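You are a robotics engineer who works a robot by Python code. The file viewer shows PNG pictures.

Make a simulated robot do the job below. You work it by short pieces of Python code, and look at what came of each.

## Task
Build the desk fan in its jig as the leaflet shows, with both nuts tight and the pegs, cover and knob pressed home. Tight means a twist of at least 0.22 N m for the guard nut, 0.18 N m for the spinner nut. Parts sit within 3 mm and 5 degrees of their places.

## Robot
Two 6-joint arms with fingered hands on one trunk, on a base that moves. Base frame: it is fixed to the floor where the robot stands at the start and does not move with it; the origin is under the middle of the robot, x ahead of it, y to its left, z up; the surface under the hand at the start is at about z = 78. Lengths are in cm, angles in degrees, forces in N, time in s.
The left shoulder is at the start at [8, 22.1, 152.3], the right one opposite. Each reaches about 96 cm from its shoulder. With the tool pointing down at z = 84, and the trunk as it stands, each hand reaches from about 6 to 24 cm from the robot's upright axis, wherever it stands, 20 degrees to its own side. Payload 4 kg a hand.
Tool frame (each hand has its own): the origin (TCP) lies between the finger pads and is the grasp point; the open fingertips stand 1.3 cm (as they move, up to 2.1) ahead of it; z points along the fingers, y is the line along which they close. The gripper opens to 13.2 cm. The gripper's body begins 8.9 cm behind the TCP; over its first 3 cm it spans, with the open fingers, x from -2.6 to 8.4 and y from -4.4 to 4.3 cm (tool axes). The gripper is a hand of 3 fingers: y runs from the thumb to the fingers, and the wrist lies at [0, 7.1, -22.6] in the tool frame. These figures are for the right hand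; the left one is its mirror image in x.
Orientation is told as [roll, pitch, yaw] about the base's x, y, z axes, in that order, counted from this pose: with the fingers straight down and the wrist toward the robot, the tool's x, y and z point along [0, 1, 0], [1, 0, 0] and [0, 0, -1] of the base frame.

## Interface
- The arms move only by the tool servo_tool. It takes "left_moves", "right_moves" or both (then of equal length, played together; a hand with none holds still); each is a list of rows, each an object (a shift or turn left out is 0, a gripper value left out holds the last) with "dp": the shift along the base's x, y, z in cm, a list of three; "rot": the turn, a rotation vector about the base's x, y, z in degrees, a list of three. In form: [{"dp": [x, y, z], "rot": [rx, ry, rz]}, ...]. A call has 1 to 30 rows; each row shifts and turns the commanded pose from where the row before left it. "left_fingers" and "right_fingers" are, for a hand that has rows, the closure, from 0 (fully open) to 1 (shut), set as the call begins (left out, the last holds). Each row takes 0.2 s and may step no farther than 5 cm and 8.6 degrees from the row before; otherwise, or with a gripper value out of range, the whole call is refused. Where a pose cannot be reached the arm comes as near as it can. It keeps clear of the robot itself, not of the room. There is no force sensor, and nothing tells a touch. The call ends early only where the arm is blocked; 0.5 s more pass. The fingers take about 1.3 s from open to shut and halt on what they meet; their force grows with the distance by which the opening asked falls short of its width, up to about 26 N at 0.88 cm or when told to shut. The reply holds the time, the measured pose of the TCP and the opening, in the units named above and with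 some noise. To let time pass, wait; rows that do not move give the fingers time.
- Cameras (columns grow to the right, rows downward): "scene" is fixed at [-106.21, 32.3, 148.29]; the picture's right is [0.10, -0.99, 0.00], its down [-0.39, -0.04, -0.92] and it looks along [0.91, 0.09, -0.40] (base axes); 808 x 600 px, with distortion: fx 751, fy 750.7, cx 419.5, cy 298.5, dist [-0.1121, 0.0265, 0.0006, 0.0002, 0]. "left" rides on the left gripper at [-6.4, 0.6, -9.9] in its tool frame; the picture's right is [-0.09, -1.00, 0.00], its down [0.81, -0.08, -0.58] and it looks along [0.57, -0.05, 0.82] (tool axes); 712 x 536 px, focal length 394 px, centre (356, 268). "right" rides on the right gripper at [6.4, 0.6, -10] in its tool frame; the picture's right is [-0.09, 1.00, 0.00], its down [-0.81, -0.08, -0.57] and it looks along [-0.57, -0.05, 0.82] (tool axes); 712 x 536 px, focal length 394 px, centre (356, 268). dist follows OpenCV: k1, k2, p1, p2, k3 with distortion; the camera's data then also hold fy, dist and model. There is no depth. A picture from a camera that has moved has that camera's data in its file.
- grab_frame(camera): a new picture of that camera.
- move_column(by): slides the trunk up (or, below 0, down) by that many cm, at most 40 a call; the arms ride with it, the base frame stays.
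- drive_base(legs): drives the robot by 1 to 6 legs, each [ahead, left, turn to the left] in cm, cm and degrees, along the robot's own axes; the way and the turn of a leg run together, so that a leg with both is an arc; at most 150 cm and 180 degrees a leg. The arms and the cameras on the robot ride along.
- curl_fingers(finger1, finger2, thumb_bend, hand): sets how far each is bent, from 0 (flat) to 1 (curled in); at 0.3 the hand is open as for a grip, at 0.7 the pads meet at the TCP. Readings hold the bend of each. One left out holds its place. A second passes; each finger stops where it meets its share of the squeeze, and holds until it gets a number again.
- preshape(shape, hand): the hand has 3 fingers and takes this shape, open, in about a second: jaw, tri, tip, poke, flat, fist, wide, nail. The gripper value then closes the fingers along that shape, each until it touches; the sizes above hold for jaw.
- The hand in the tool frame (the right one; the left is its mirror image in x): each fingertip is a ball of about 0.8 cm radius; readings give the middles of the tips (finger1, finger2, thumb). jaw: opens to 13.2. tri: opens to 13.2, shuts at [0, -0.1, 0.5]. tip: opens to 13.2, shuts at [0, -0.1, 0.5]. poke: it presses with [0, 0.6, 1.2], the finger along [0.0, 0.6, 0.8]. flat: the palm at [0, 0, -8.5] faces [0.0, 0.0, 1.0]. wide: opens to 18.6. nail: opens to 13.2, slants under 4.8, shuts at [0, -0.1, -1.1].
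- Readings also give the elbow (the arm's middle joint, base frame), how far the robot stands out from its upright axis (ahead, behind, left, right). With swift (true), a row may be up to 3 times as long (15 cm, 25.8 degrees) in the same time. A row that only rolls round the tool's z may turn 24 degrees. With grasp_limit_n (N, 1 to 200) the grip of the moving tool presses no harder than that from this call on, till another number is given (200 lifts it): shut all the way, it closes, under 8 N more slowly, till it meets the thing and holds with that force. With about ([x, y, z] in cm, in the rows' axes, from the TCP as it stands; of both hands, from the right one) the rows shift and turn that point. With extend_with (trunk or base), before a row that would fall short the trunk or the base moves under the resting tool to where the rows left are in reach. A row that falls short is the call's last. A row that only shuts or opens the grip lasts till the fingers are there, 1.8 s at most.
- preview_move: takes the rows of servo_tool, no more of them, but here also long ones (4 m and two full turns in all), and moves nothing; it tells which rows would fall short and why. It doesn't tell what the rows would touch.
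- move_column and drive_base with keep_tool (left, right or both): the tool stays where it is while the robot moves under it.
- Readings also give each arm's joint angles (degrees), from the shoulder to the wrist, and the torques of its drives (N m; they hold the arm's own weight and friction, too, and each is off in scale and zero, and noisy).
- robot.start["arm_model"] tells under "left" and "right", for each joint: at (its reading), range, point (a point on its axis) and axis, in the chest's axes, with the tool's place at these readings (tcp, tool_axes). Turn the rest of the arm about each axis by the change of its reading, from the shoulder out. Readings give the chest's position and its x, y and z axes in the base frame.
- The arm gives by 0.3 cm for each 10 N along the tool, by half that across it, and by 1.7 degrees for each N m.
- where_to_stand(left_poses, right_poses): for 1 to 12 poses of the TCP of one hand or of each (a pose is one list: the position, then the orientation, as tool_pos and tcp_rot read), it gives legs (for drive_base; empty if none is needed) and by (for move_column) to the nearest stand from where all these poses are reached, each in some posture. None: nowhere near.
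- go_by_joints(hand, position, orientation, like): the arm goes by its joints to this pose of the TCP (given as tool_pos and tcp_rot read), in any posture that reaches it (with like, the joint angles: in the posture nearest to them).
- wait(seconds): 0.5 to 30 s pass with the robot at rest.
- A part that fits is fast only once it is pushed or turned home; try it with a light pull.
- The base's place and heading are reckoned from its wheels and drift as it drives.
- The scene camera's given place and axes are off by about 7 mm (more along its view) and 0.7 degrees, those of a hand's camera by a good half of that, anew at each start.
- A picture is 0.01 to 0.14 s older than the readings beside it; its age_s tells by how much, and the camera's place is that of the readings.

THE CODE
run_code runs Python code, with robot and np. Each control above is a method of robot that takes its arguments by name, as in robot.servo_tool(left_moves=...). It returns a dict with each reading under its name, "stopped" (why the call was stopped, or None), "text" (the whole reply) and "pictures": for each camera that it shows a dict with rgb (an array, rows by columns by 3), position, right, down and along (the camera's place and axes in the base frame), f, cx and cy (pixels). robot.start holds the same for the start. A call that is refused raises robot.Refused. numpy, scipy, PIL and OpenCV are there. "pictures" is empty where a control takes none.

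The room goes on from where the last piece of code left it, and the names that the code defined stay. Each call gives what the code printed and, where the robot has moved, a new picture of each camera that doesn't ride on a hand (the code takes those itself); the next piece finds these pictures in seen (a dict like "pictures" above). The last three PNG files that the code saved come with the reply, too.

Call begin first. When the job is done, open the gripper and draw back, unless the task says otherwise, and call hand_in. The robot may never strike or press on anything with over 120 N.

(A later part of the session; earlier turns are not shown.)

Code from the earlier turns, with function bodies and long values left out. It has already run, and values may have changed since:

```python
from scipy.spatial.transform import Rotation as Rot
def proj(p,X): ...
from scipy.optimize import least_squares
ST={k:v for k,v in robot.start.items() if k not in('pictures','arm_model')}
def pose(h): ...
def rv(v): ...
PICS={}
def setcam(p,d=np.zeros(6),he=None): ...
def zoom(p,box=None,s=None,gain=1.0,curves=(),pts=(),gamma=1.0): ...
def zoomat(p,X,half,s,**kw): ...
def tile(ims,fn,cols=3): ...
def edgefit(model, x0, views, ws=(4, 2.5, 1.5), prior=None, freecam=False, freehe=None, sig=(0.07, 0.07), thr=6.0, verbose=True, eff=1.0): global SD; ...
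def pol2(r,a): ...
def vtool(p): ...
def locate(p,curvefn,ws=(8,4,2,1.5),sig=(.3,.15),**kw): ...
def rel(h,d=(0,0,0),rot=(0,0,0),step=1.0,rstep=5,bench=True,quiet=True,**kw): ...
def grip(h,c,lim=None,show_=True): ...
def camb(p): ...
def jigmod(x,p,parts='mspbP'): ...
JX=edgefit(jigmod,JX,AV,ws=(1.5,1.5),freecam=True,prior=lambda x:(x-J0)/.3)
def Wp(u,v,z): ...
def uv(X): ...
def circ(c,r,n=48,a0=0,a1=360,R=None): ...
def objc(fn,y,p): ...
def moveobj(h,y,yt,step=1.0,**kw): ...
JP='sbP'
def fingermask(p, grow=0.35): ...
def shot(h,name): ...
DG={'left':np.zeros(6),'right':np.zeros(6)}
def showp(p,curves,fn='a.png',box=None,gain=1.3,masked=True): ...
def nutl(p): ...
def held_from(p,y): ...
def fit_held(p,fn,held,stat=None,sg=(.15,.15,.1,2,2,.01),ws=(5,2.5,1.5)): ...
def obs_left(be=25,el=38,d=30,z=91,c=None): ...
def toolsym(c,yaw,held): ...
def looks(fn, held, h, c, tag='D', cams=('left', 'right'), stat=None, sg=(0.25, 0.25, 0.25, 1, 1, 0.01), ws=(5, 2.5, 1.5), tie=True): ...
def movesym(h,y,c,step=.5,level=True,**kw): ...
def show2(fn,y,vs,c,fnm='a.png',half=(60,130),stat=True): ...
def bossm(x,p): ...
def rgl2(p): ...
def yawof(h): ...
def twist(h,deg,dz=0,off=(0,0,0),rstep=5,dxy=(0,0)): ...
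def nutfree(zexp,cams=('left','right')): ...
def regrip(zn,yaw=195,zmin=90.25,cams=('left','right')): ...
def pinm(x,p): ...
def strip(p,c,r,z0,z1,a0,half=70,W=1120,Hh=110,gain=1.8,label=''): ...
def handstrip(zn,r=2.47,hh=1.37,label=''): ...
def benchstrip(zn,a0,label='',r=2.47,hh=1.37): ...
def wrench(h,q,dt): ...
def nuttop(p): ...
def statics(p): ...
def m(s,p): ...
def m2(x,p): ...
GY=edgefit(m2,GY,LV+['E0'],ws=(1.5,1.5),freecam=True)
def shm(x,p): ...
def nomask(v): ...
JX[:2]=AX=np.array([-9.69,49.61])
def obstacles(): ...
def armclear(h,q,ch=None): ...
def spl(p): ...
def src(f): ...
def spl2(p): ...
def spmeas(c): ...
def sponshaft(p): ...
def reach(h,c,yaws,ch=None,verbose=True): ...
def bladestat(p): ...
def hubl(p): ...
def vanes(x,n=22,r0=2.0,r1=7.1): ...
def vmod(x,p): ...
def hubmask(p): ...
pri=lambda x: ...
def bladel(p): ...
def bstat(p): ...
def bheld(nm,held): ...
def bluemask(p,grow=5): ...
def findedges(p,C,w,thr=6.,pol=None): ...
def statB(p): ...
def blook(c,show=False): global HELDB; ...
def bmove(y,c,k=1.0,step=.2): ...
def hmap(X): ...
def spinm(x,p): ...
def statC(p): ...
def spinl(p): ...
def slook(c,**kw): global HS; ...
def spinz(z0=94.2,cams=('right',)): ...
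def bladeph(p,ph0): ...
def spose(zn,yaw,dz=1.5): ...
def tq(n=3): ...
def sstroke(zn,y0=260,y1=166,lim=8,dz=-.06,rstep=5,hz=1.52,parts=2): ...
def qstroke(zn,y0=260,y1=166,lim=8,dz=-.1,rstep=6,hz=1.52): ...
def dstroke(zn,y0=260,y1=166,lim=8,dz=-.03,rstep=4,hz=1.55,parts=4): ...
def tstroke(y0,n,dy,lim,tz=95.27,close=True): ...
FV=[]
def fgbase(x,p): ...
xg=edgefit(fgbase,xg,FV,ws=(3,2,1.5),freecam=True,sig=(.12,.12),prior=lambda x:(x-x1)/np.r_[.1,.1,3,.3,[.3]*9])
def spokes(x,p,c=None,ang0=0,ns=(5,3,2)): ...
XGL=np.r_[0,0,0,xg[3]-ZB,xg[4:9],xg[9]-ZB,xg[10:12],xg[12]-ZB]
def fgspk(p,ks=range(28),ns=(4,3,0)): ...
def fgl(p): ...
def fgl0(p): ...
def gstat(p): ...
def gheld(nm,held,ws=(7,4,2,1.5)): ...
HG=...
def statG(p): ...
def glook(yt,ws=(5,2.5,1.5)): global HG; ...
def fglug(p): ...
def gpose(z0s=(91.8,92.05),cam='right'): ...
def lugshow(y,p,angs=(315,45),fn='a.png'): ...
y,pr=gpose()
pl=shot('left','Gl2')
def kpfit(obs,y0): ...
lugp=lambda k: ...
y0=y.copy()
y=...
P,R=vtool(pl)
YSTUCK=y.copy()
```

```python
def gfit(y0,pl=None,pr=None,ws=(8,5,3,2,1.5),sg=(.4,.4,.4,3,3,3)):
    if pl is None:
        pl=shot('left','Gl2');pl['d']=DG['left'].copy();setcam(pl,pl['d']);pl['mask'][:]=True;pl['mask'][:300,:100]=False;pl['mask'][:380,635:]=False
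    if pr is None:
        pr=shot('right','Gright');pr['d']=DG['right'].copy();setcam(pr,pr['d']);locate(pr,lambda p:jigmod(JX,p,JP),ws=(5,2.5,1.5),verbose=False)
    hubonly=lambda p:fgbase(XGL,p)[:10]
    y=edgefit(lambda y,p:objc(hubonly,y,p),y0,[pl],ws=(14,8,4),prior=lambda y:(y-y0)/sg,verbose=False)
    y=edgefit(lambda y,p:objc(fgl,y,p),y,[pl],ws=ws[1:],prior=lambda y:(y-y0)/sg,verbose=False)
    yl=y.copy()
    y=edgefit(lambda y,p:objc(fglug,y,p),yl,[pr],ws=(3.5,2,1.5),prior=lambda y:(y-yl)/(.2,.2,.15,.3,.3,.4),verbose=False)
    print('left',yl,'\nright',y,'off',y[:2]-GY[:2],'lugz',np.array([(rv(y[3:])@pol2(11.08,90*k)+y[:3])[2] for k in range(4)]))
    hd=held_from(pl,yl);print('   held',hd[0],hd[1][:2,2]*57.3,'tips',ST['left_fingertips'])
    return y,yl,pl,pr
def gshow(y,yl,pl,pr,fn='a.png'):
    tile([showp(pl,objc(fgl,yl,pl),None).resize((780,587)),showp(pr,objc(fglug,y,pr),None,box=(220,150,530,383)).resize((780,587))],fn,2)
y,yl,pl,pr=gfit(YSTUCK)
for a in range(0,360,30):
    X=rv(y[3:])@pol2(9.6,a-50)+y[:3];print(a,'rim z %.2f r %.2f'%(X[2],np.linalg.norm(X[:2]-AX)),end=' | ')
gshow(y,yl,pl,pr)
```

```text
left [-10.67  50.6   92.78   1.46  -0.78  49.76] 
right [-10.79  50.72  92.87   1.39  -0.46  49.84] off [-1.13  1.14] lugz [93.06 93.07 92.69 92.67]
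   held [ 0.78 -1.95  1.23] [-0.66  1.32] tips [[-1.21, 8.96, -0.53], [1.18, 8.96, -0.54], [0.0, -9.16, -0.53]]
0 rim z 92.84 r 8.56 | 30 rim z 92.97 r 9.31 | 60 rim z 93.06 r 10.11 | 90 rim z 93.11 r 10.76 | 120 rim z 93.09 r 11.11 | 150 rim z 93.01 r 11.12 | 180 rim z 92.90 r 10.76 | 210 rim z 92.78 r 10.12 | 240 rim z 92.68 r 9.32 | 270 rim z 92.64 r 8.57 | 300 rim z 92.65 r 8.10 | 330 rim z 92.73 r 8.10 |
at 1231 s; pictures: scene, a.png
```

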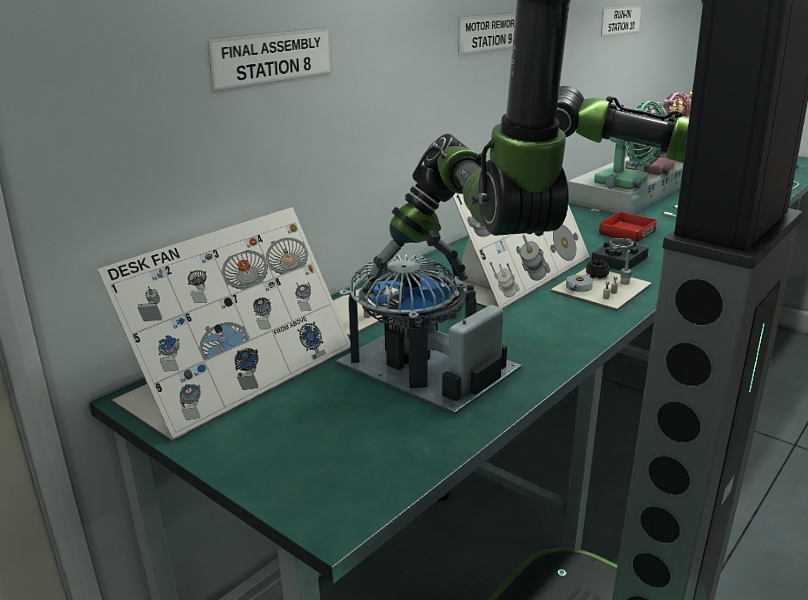

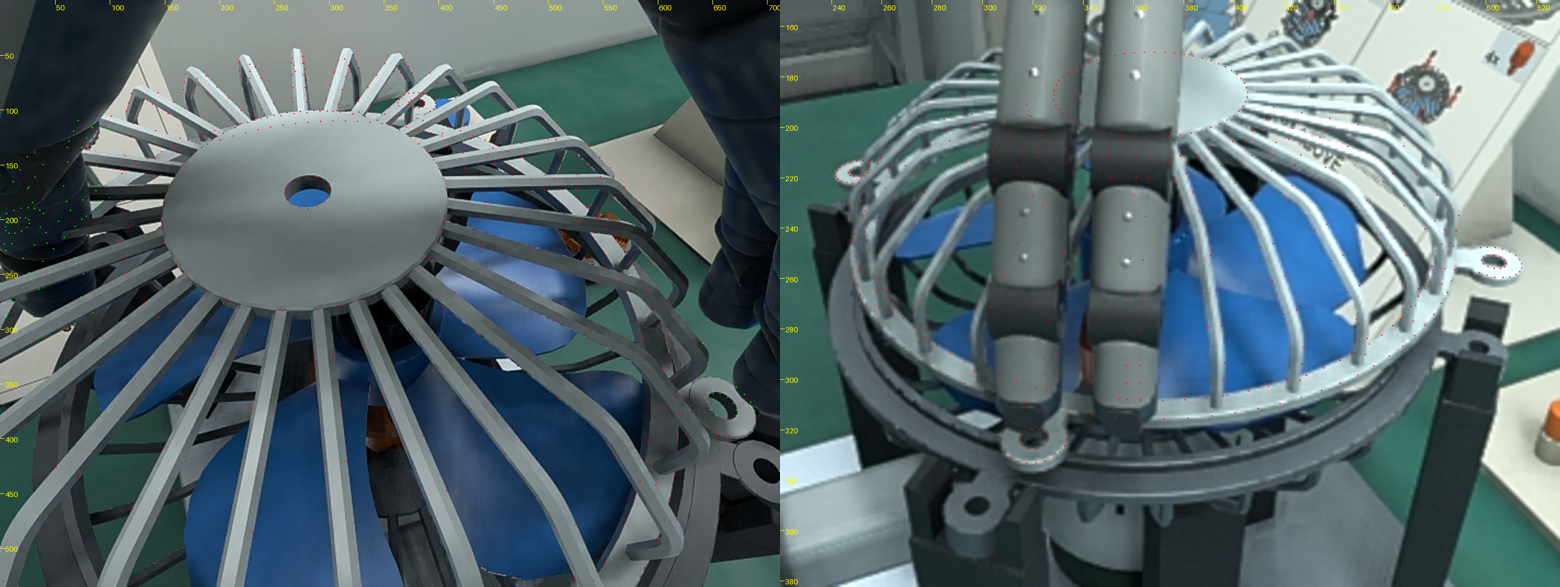

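```python
YT=np.r_[GY[:2],93.1,0,0,45.05]
rel('left',(0,0,.3),step=.15)
yy=y.copy();yy[2]+=.3
moveobj('left',yy,YT,step=.25,rstep=1)
y,yl,pl,pr=gfit(YT)
gshow(y,yl,pl,pr)
```

```text
left [-9.65 49.71 92.91  1.22 -1.75 44.84] 
right [-9.66 49.63 92.96  1.4  -0.75 45.14] off [0.   0.06] lugz [93.19 93.15 92.73 92.77]
   held [ 0.93 -2.25  1.28] [-2.35  1.61] tips [[-1.21, 8.96, -0.53], [1.18, 8.96, -0.54], [-0.02, -9.16, -0.59]]
at 1235 s; pictures: scene, a.png
```

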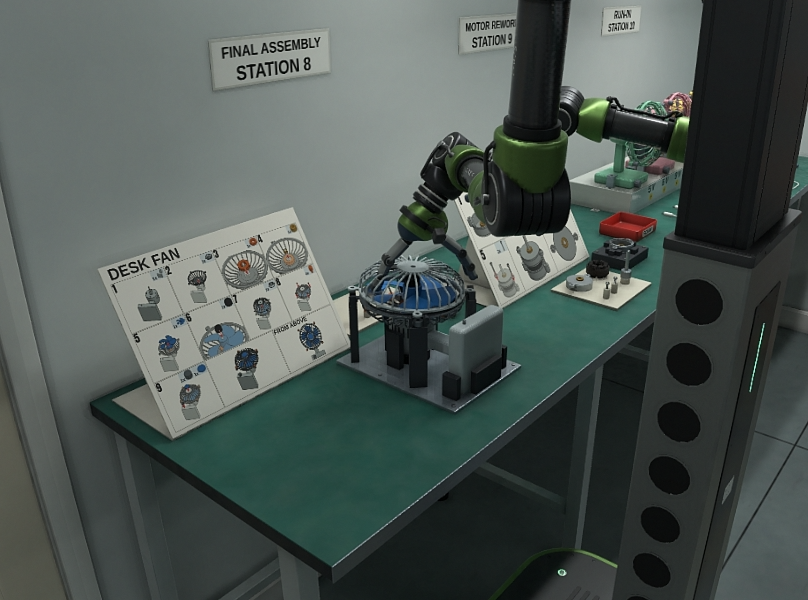

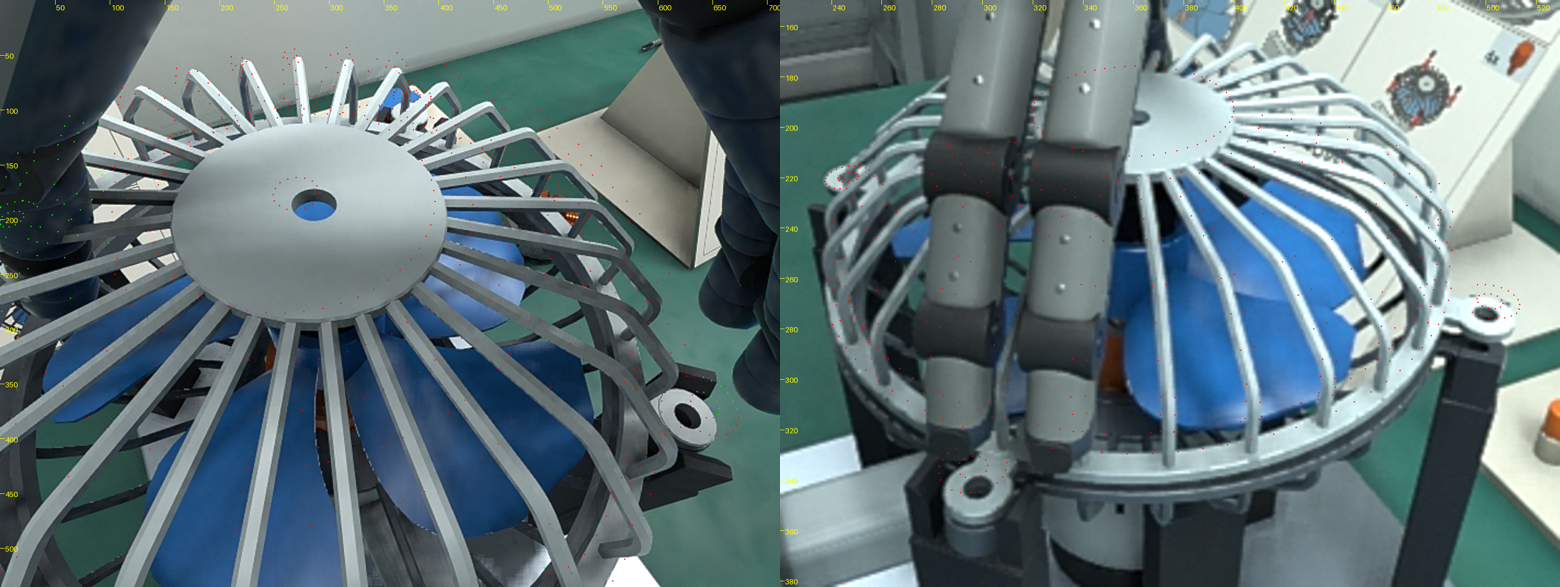

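```python
y=kpfit([(pl,[0,0,4.76],(286,186)),(pl,lugp(3),(626,380)),(pr,lugp(3),(297.5,343.3)),(pr,lugp(0),(499.5,274)),(pr,[0,0,4.76],(361,196))],np.r_[AX,92.5,0,0,45.]);print(y)
y,yl,pl,pr=gfit(y,pl,pr)
gshow(y,yl,pl,pr);lugshow(y,pr,fn='b.png')
```

```text
kp res [-0.8 -0.8  0.1  0.  -0.1  1.2  0.3  0.4 -1.8  1.3]
[-9.68 49.61 92.66  3.73  1.42 45.24]
left [-9.58 49.69 92.48  3.04  0.48 44.7 ] 
right [-9.7  49.67 92.69  3.44  1.67 45.23] off [-0.03  0.09] lugz [92.64 93.4  92.73 91.97]
   held [ 0.95 -2.19  1.71] [-1.51  4.29] tips [[-1.21, 8.96, -0.53], [1.18, 8.96, -0.54], [-0.02, -9.16, -0.59]]
at 1235 s; pictures: a.png, b.png
```

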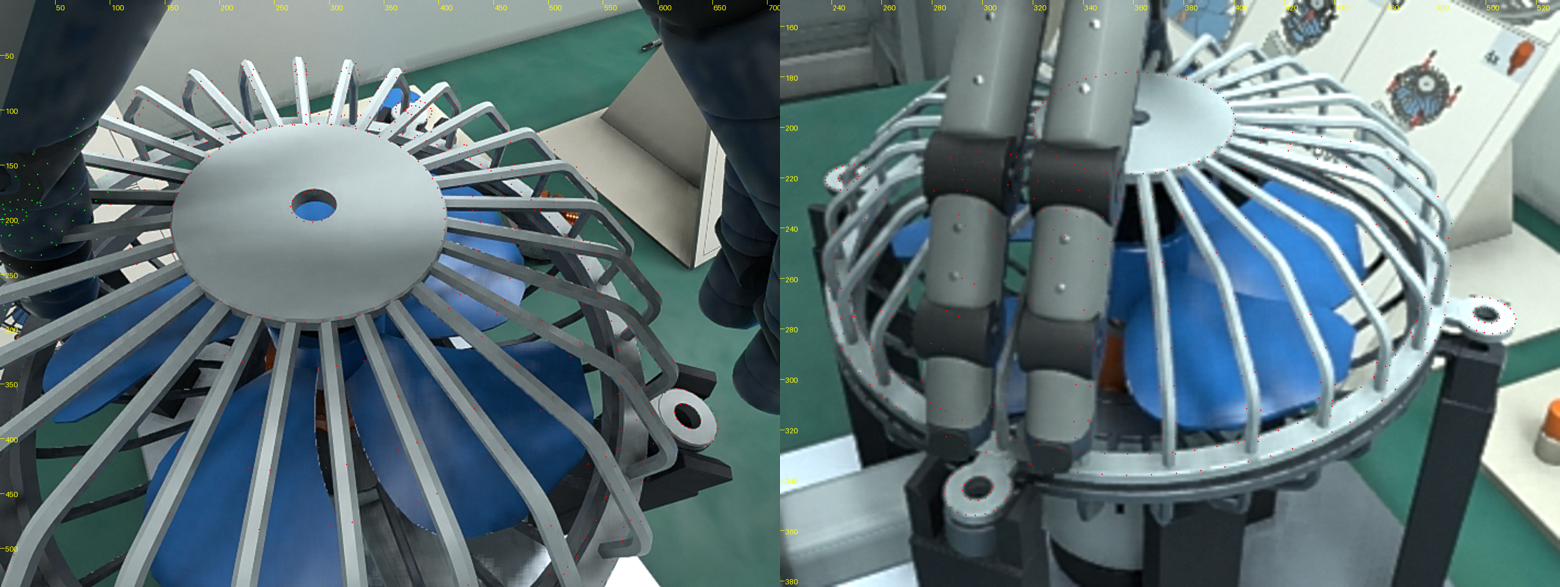

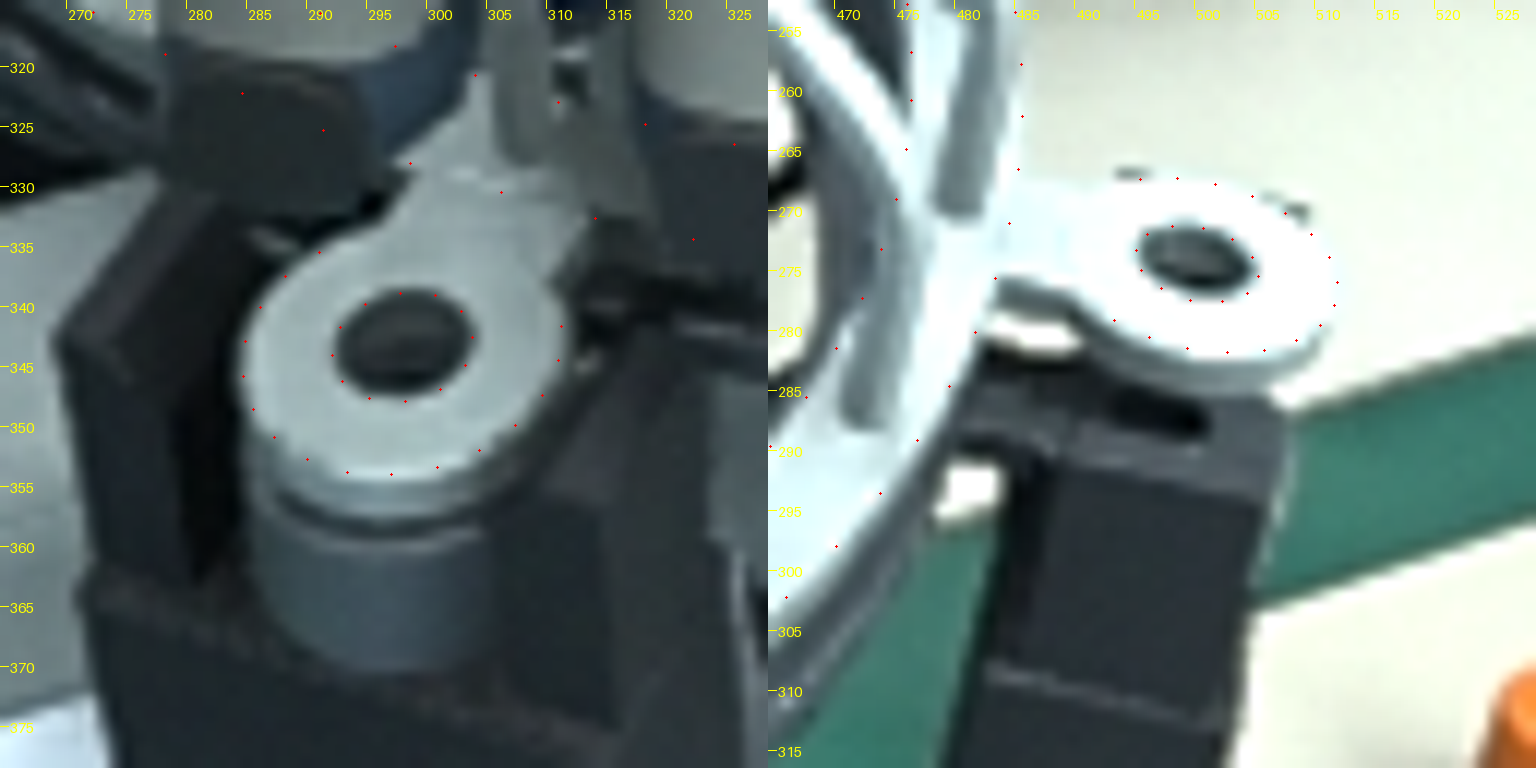

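```python
WL=pol2(7,109.3)+[0,0,3.9]
def wpt(y): return rv(y[3:])@WL+y[:3]
def gR(y0,ws=(6,4,2.5,1.5),sg=(.2,.2,.4,2,2,1)):
    pr=shot('right','Gright');pr['d']=DG['right'].copy();setcam(pr,pr['d']);locate(pr,lambda p:jigmod(JX,p,JP),ws=(5,2.5,1.5),verbose=False)
    res=[]
    for dz,t in[(0,0),(.25,0),(-.25,0),(0,1.2),(0,-1.2),(.2,1.2),(-.2,1.2),(.2,-1.2)]:
        ys=y0.copy();ys[2]+=dz;ys[3:]=(Rot.from_rotvec(pol2(t,45),degrees=True)*Rot.from_rotvec(y0[3:],degrees=True)).as_rotvec(degrees=True)
        y=edgefit(lambda y,p:objc(fglug,y,p),ys,[pr],ws=(3,2,1.5),prior=lambda y:(y-ys)/sg,verbose=False)
        sc=0
        for c in objc(fglug,y,pr):
            ok,m,n,wt=findedges(pr,c,1.5);r=((proj(pr,c)-m)*n).sum(1);sc+=(ok*wt*np.exp(-(r/.5)**2)).sum()
        res.append((sc,y))
    sc,y=max(res,key=lambda t:t[0]);print('guard',y,'off',y[:2]-GY[:2],'lugz',np.array([(rv(y[3:])@pol2(11.08,90*k)+y[:3])[2] for k in range(4)]),[round(s) for s,_ in res])
    return y,pr
def gtarget(z,tilt_,sh):
    return np.r_[GY[:2]+pol2(sh,315)[:2],z,(Rot.from_rotvec(pol2(tilt_,45),degrees=True)*Rot.from_rotvec([0,0,45.05],degrees=True)).as_rotvec(degrees=True)]
yt=gtarget(92.25,2.3,.12)
moveobj('left',y,yt,step=.15,rstep=.7)
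y,pr=gR(yt)
lugshow(y,pr);showp(pr,objc(fglug,y,pr),'b.png',box=(220,150,530,383));
```

```text
Traceback (most recent call last):
  File "code164", line 8, in gR
    y=edgefit(lambda y,p:objc(fglug,y,p),ys,[pr],ws=(3,2,1.5),prior=lambda y:(y-ys)/sg,verbose=False)
  File "code25", line 62, in edgefit
    s=least_squares(f,z,diff_step=None,x_scale=.1,max_nfev=15);z=s.x
  File "code25", line 56, in f
    r=np.concatenate(raw(z))/sc;r=np.sign(r)*np.sqrt(np.log1p(r*r))*WT*eff
                     ~~~^^^
  File "code25", line 51, in raw
    C=np.concatenate([sp(c)[0] for c in model(z[:nx],p)])[ok]
      ~~~~~~~~~~~~~~~~~~~~~~~~~~~~~~~~~~~~~~~~~~~~~~~~~~~^^^^
IndexError: boolean index did not match indexed array along axis 0; size of axis is 500 but size of corresponding boolean axis is 480
at 1237 s; pictures: scene
```

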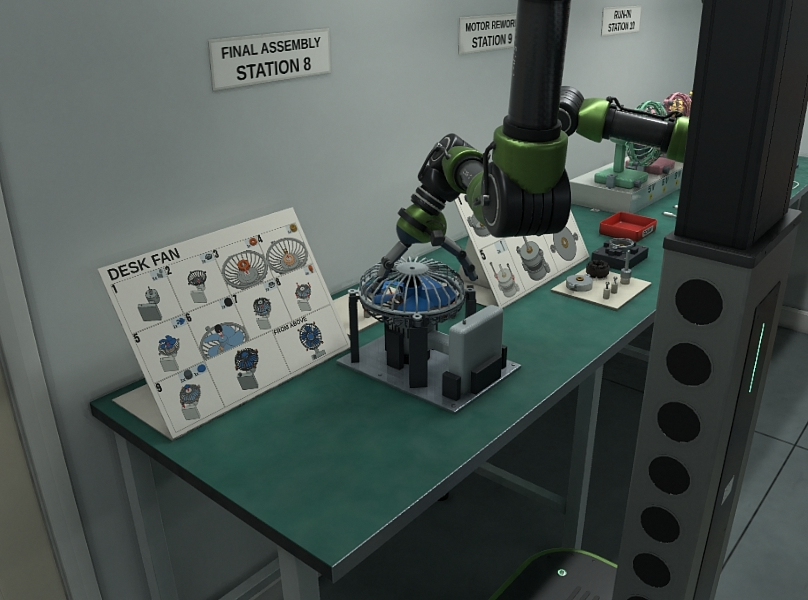

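```python
GAZ=336-45
def fglug(p):
    L=fgbase(XGL,p);az=GAZ;out=[]
    for k in range(4):
        if np.cos(np.radians(90*k-az))>-.5: out+=L[2+2*k:4+2*k]
    return out+[circ([0,0,XGL[12]],XGL[10],40,az-70,az+70),circ([0,0,XGL[12]],XGL[11],40,az-70,az+70),L[0]]+fgspk(p,[k for k in range(28) if np.cos(np.radians(360/28*k-az))>.1],(4,3,3))
y,pr=gR(yt)
lugshow(y,pr);showp(pr,objc(fglug,y,pr),'b.png',box=(220,150,530,383));
```

```text
guard [-9.73 49.59 92.47  1.77  0.81 45.37] off [-0.06  0.01] lugz [92.46 92.83 92.48 92.1 ] [166, 240, 104, 165, 155, 156, 103, 241]
at 1237 s; pictures: scene, a.png, b.png
```

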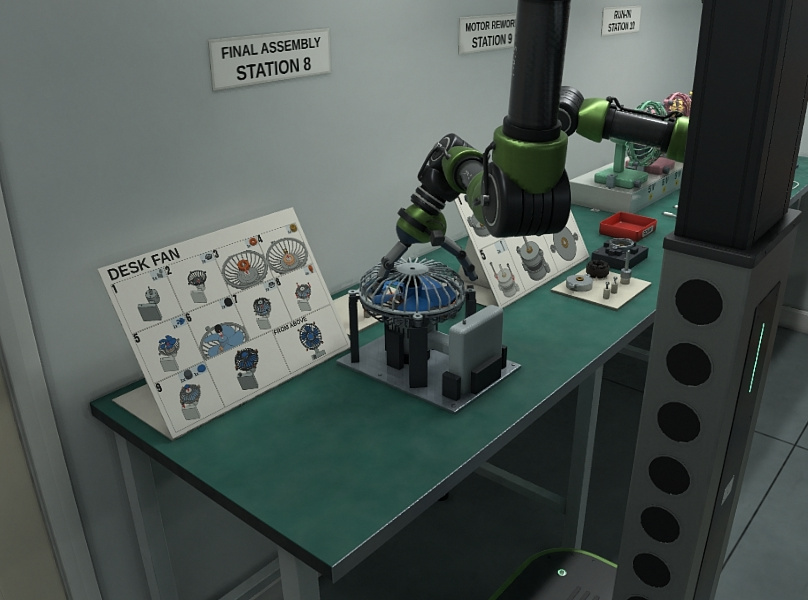

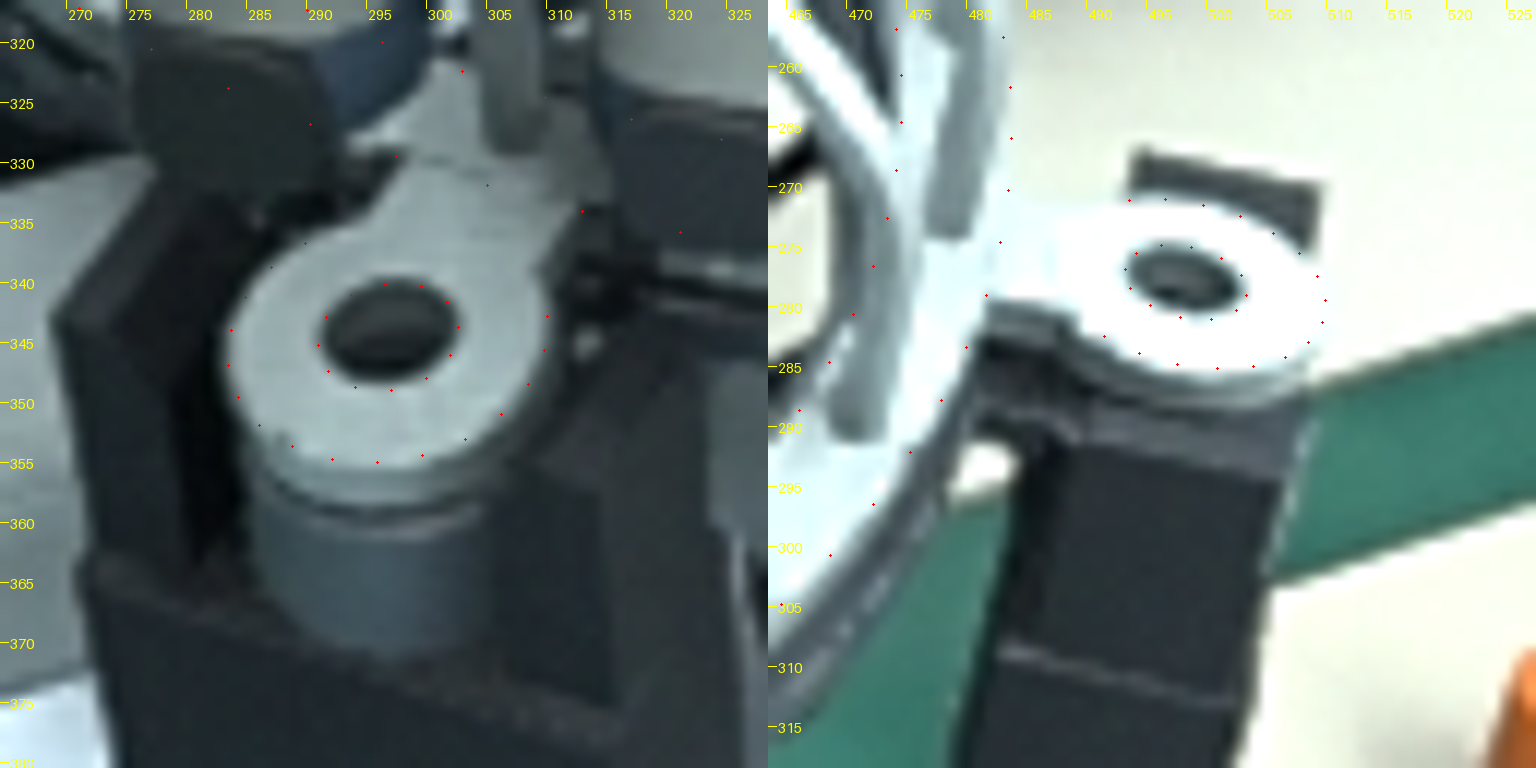

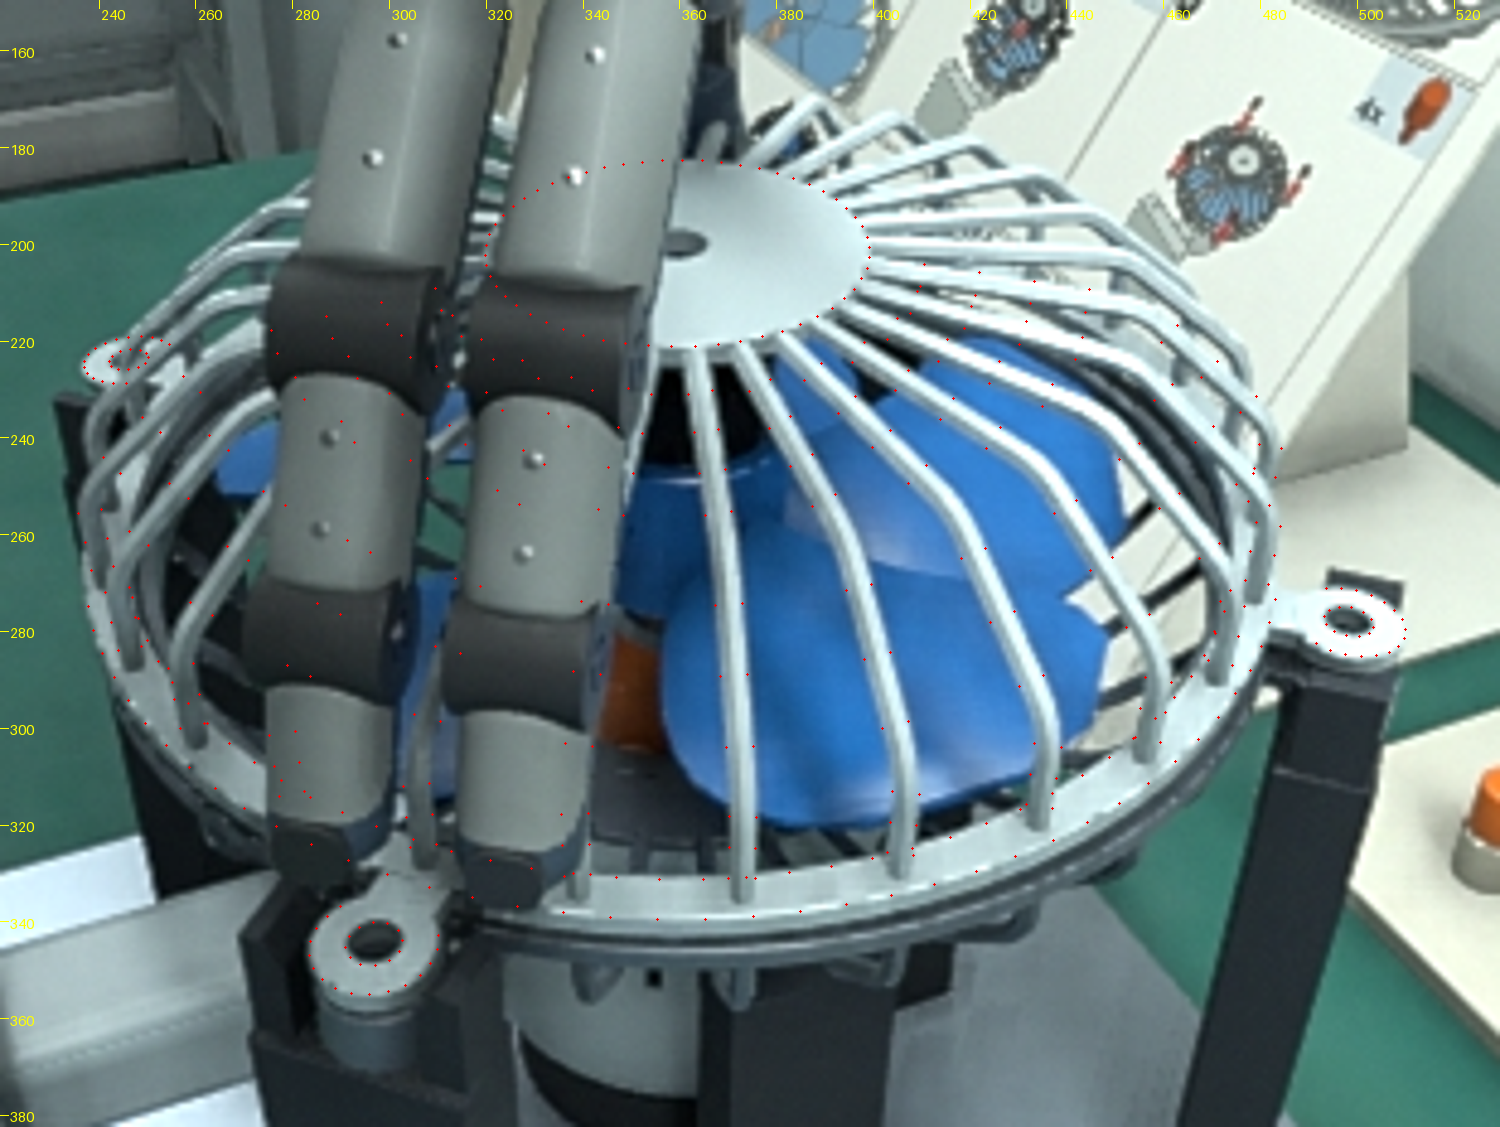

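```python
rel('left',pol2(.16,330),step=.08)
y,pr=gR(y)
print(ST['left_joint torques'])
lugshow(y,pr);
```

```text
guard [-9.62 49.58 92.26  1.65  1.13 44.97] off [0.04 0.  ] lugz [92.18 92.63 92.34 91.89] [165, 108, 233, 232, 110, 123, 232, 88]
[-0.12, 8.08, 0.54, 6.67, -0.43, 0.04, 0.02]
at 1239 s; pictures: scene, a.png
```

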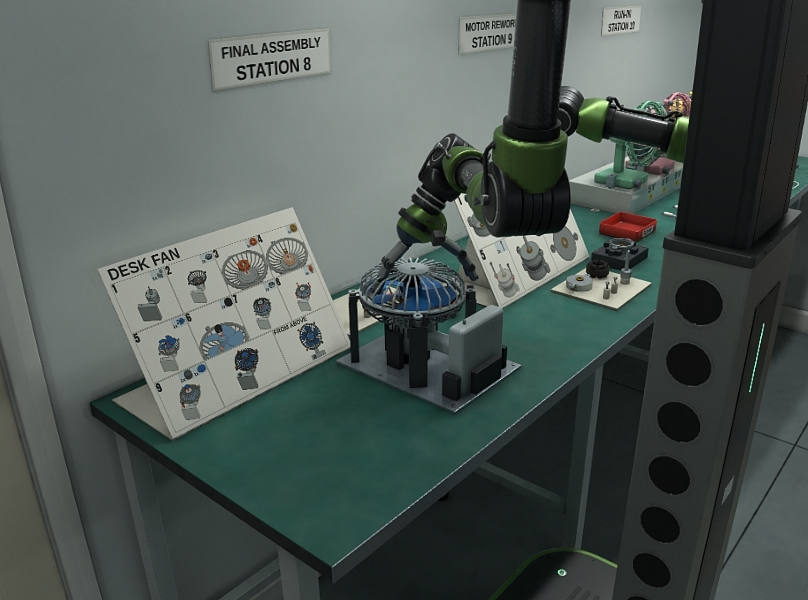

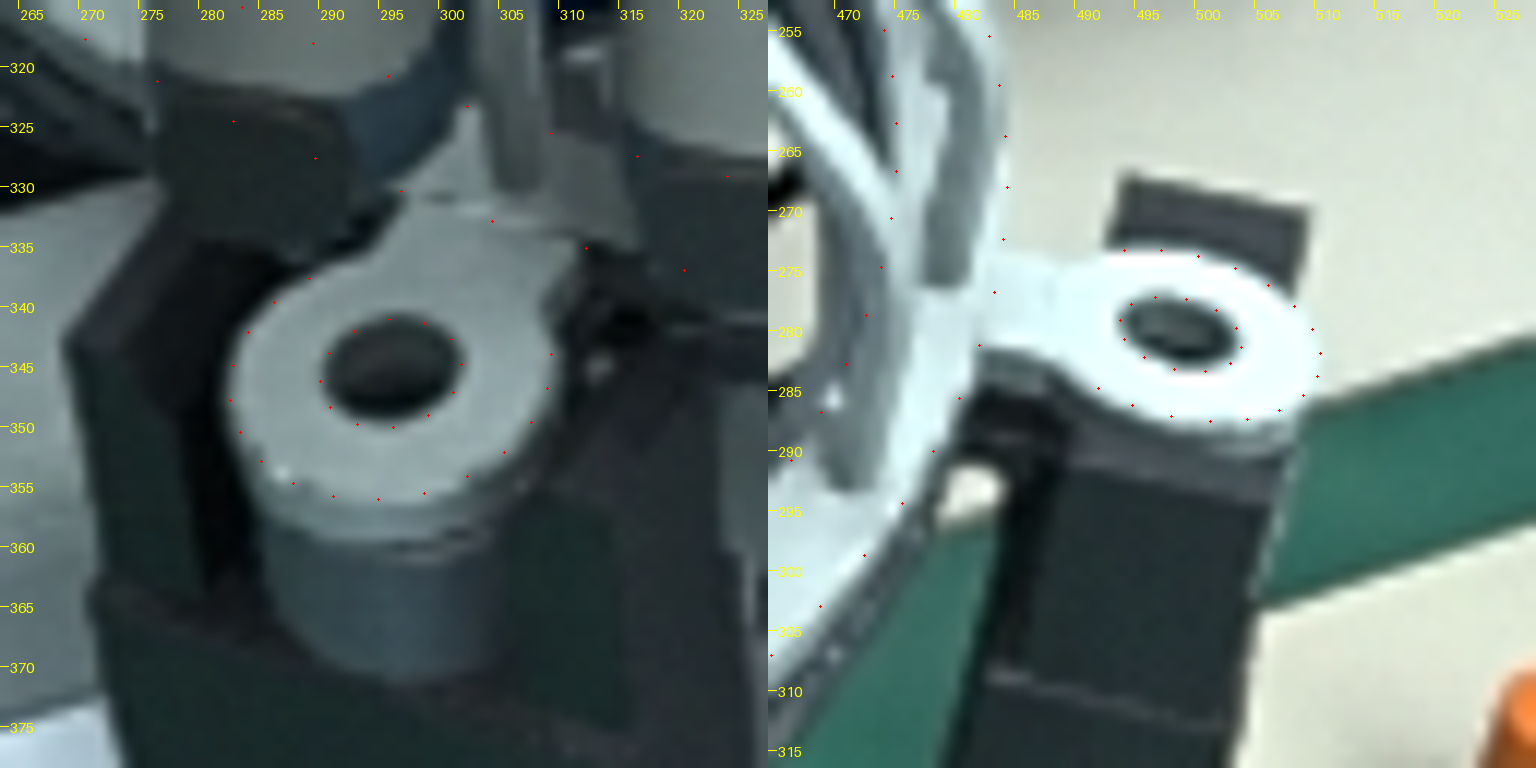

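```python
for yt in [gtarget(92.0,.7,.0),gtarget(91.8,0,0)]:
    moveobj('left',y,yt,step=.12,rstep=.6)
    y,pr=gR(yt);print(ST['left_joint torques'],ST['left_fingertips'])
lugshow(y,pr);showp(pr,objc(fglug,y,pr),'b.png',box=(220,150,530,383));
```

```text
guard [-9.68 49.54 92.1   0.83 -0.14 45.11] off [-0.01 -0.04] lugz [92.18 92.23 92.01 91.96] [226, 226, 150, 225, 227, 225, 155, 225]
[-0.1, 8.08, 0.25, 6.64, -0.45, -0.07, 0.01] [[-1.21, 8.96, -0.53], [1.18, 8.96, -0.54], [0.03, -9.08, -0.56]]
guard [-9.62 49.5  92.06  0.06  0.   45.15] off [ 0.05 -0.08] lugz [92.06 92.07 92.05 92.05] [233, 233, 133, 149, 234, 232, 125, 234]
[-0.41, 7.68, 0.45, 6.28, -0.21, -0.07, 0.02] [[-1.21, 8.96, -0.53], [1.18, 8.96, -0.54], [-0.07, -9.16, -0.7]]
at 1242 s; pictures: scene, a.png, b.png
```

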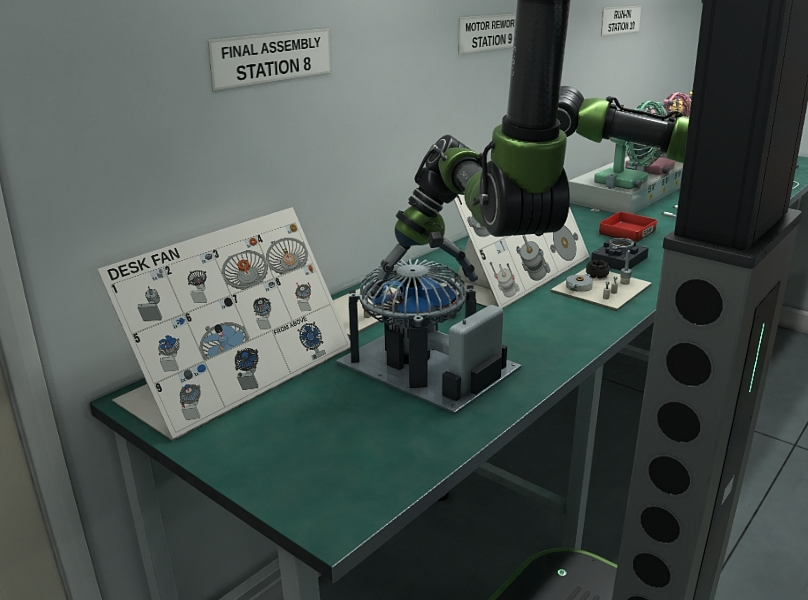

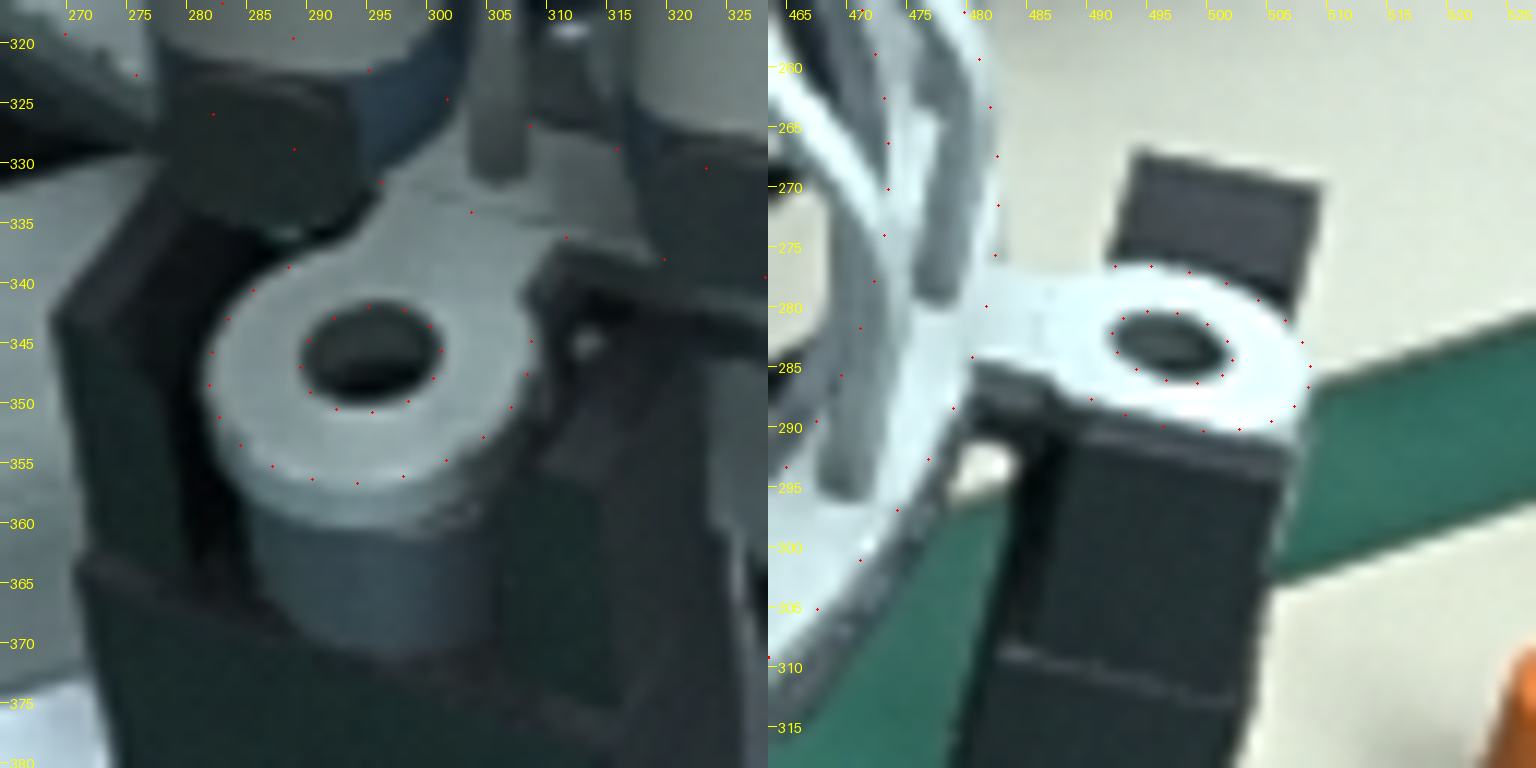

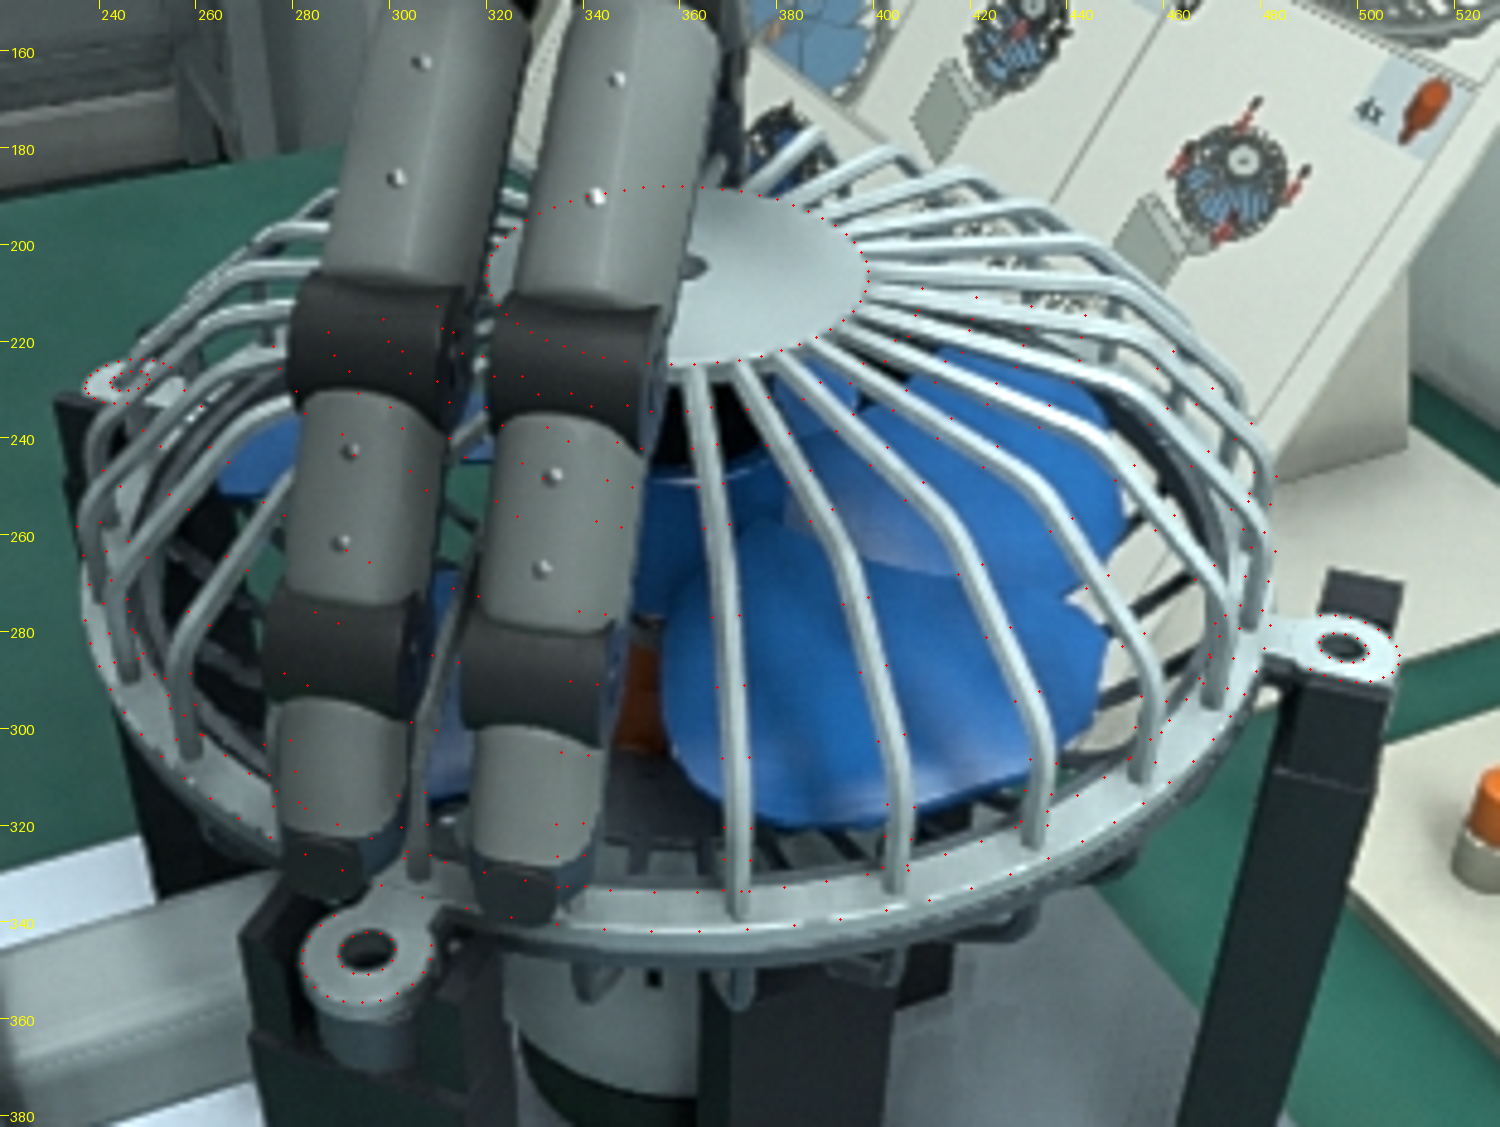

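```python
for i in range(3):
    d=GY[:2]-y[:2]
    rel('left',(d[0]*1.2,d[1]*1.2,-.03),step=.06)
    y,pr=gR(y);print(ST['left_joint torques'],ST['left_fingertips'][2])
    if y[2]<91.9: break
lugshow(y,pr)
```

```text
guard [-9.63 49.55 92.07  0.04  0.01 45.37] off [ 0.04 -0.02] lugz [92.08 92.08 92.07 92.07] [240, 241, 149, 240, 240, 242, 157, 241]
[-0.32, 7.74, 0.35, 6.32, -0.28, -0.01, 0.07] [0.01, -9.08, -0.6]
guard [-9.64 49.54 92.06  0.09  0.   45.17] off [ 0.03 -0.04] lugz [92.07 92.08 92.06 92.05] [239, 240, 239, 239, 238, 240, 141, 123]
[0.04, 7.84, 0.52, 6.38, -0.21, 0.08, 0.12] [0.0, -9.0, -0.62]
guard [-9.64 49.57 92.06  0.01  0.04 45.49] off [ 0.03 -0.01] lugz [92.06 92.07 92.07 92.06] [239, 239, 150, 238, 237, 238, 153, 240]
[-0.03, 7.82, 0.39, 6.62, -0.14, 0.11, 0.19] [-0.01, -9.12, -0.66]
at 1246 s; pictures: scene, a.png
```

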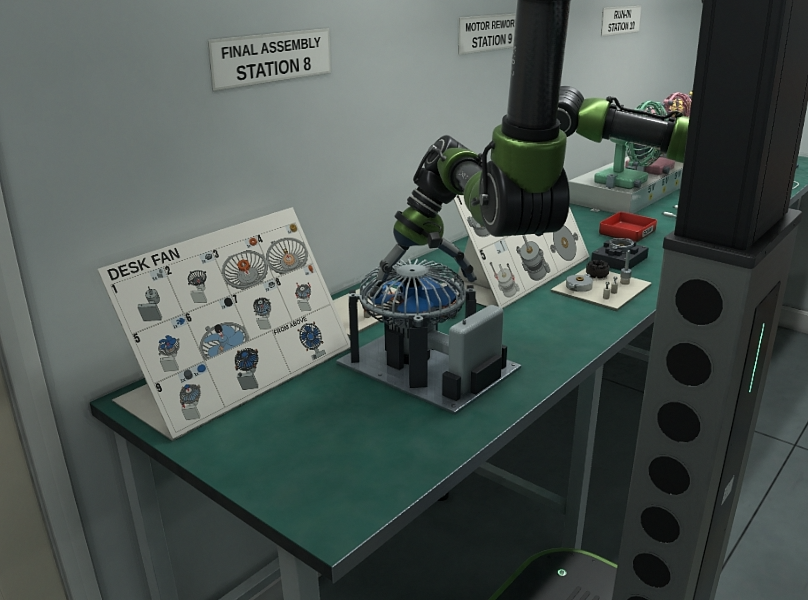

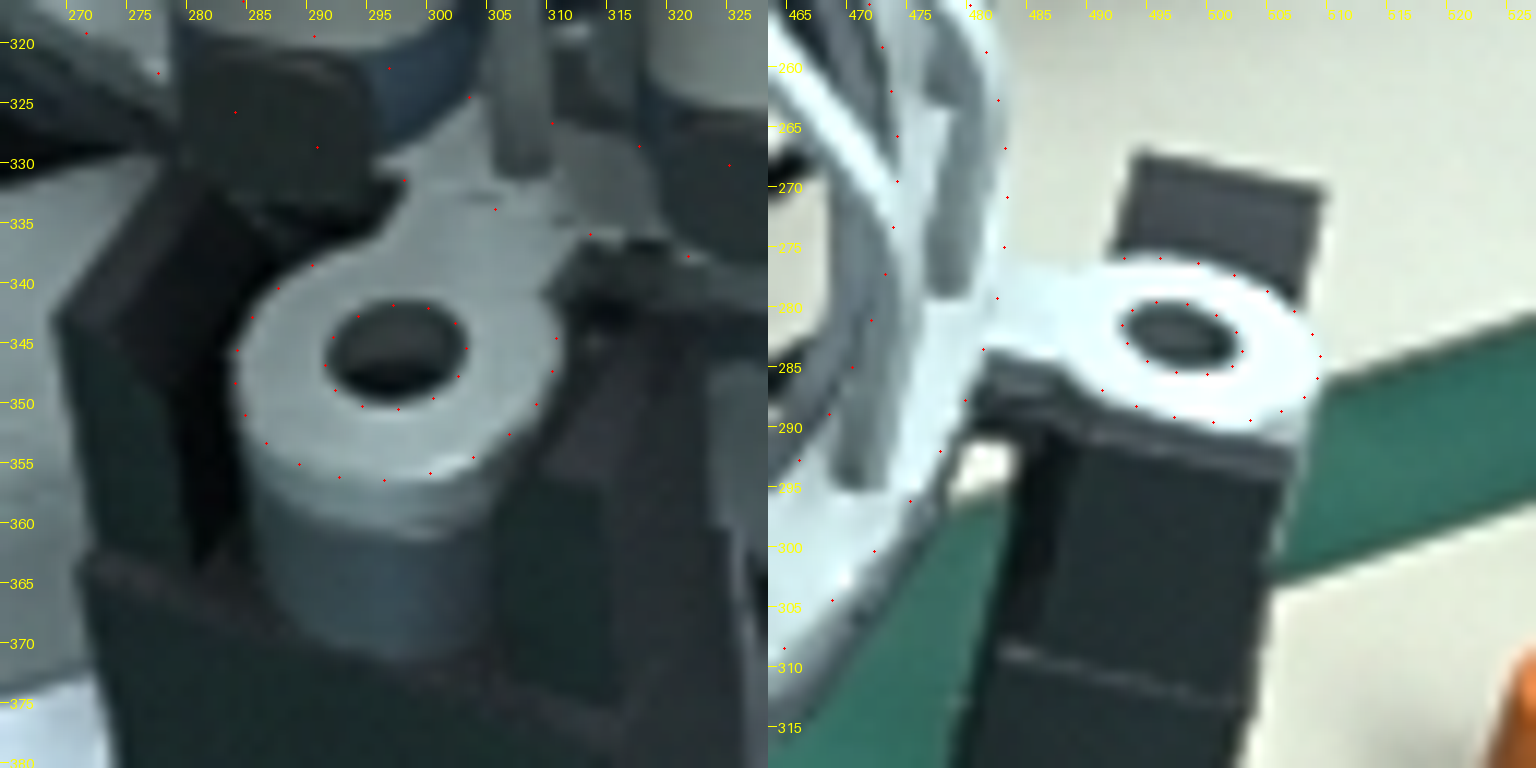

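```python
p=PICS['g4']
hd,y4=fit_held(p,fgl,(np.array([.36,-.4,2.34]),HG[1]),sg=(.4,.4,.4,3,3,3),ws=(4,2,1.5))
def thick(x,p):
    az=np.degrees(np.arctan2(*(xg[:2]-camb(p)[:2])[::-1]))
    return [circ([*xg[:2],x[0]],xg[10],80,az-70,az+70)]
x=edgefit(thick,[77.9],FV,ws=(3,2,1.5));print('rim inner bottom',x)
p=FV[1]
ims=[zoomat(p,Wp(*(xg[:2]+pol2(11,44.3+270)[:2]),78.1),28,13,gain=1.8,curves=[circ([*(xg[:2]+pol2(11.09,44.3+270)[:2]),z],.84,40) for z in(78.2,77.9)])]
p=FV[2]
ims+=[zoomat(p,Wp(*(xg[:2]+pol2(11,44.3+180)[:2]),78.1),28,13,gain=1.8,curves=[circ([*(xg[:2]+pol2(11.09,44.3+180)[:2]),z],.84,40) for z in(78.2,77.9)])]
p=FV[3]
ims+=[zoomat(p,Wp(*(xg[:2]+pol2(9.3,88)[:2]),78.1),28,13,gain=1.8,curves=[circ([*xg[:2],z],9.27,400) for z in(78.2,77.9)])]
p=PICS['sp3r']
ims+=[zoomat(p,Wp(*(GY[:2]+pol2(11,315)[:2]),91.6),28,13,gain=1.8,curves=[circ([*(GY[:2]+pol2(11.08,315)[:2]),z],.83,40) for z in(91.79,90.79)]+[circ([*GY[:2],91.79],9.95,400)])]
tile(ims,'a.png',2)
```

```text
n [513] med [0.31]
held [ 0.36 -0.4   2.34] axis [  0.48   0.65 -57.29] pose [-33.43  42.27  98.14   0.4    0.48  44.75]
n [75, 75, 74, 71] med [0.05 0.08 0.09 0.08]
rim inner bottom [78.21]
at 1246 s; pictures: a.png
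```

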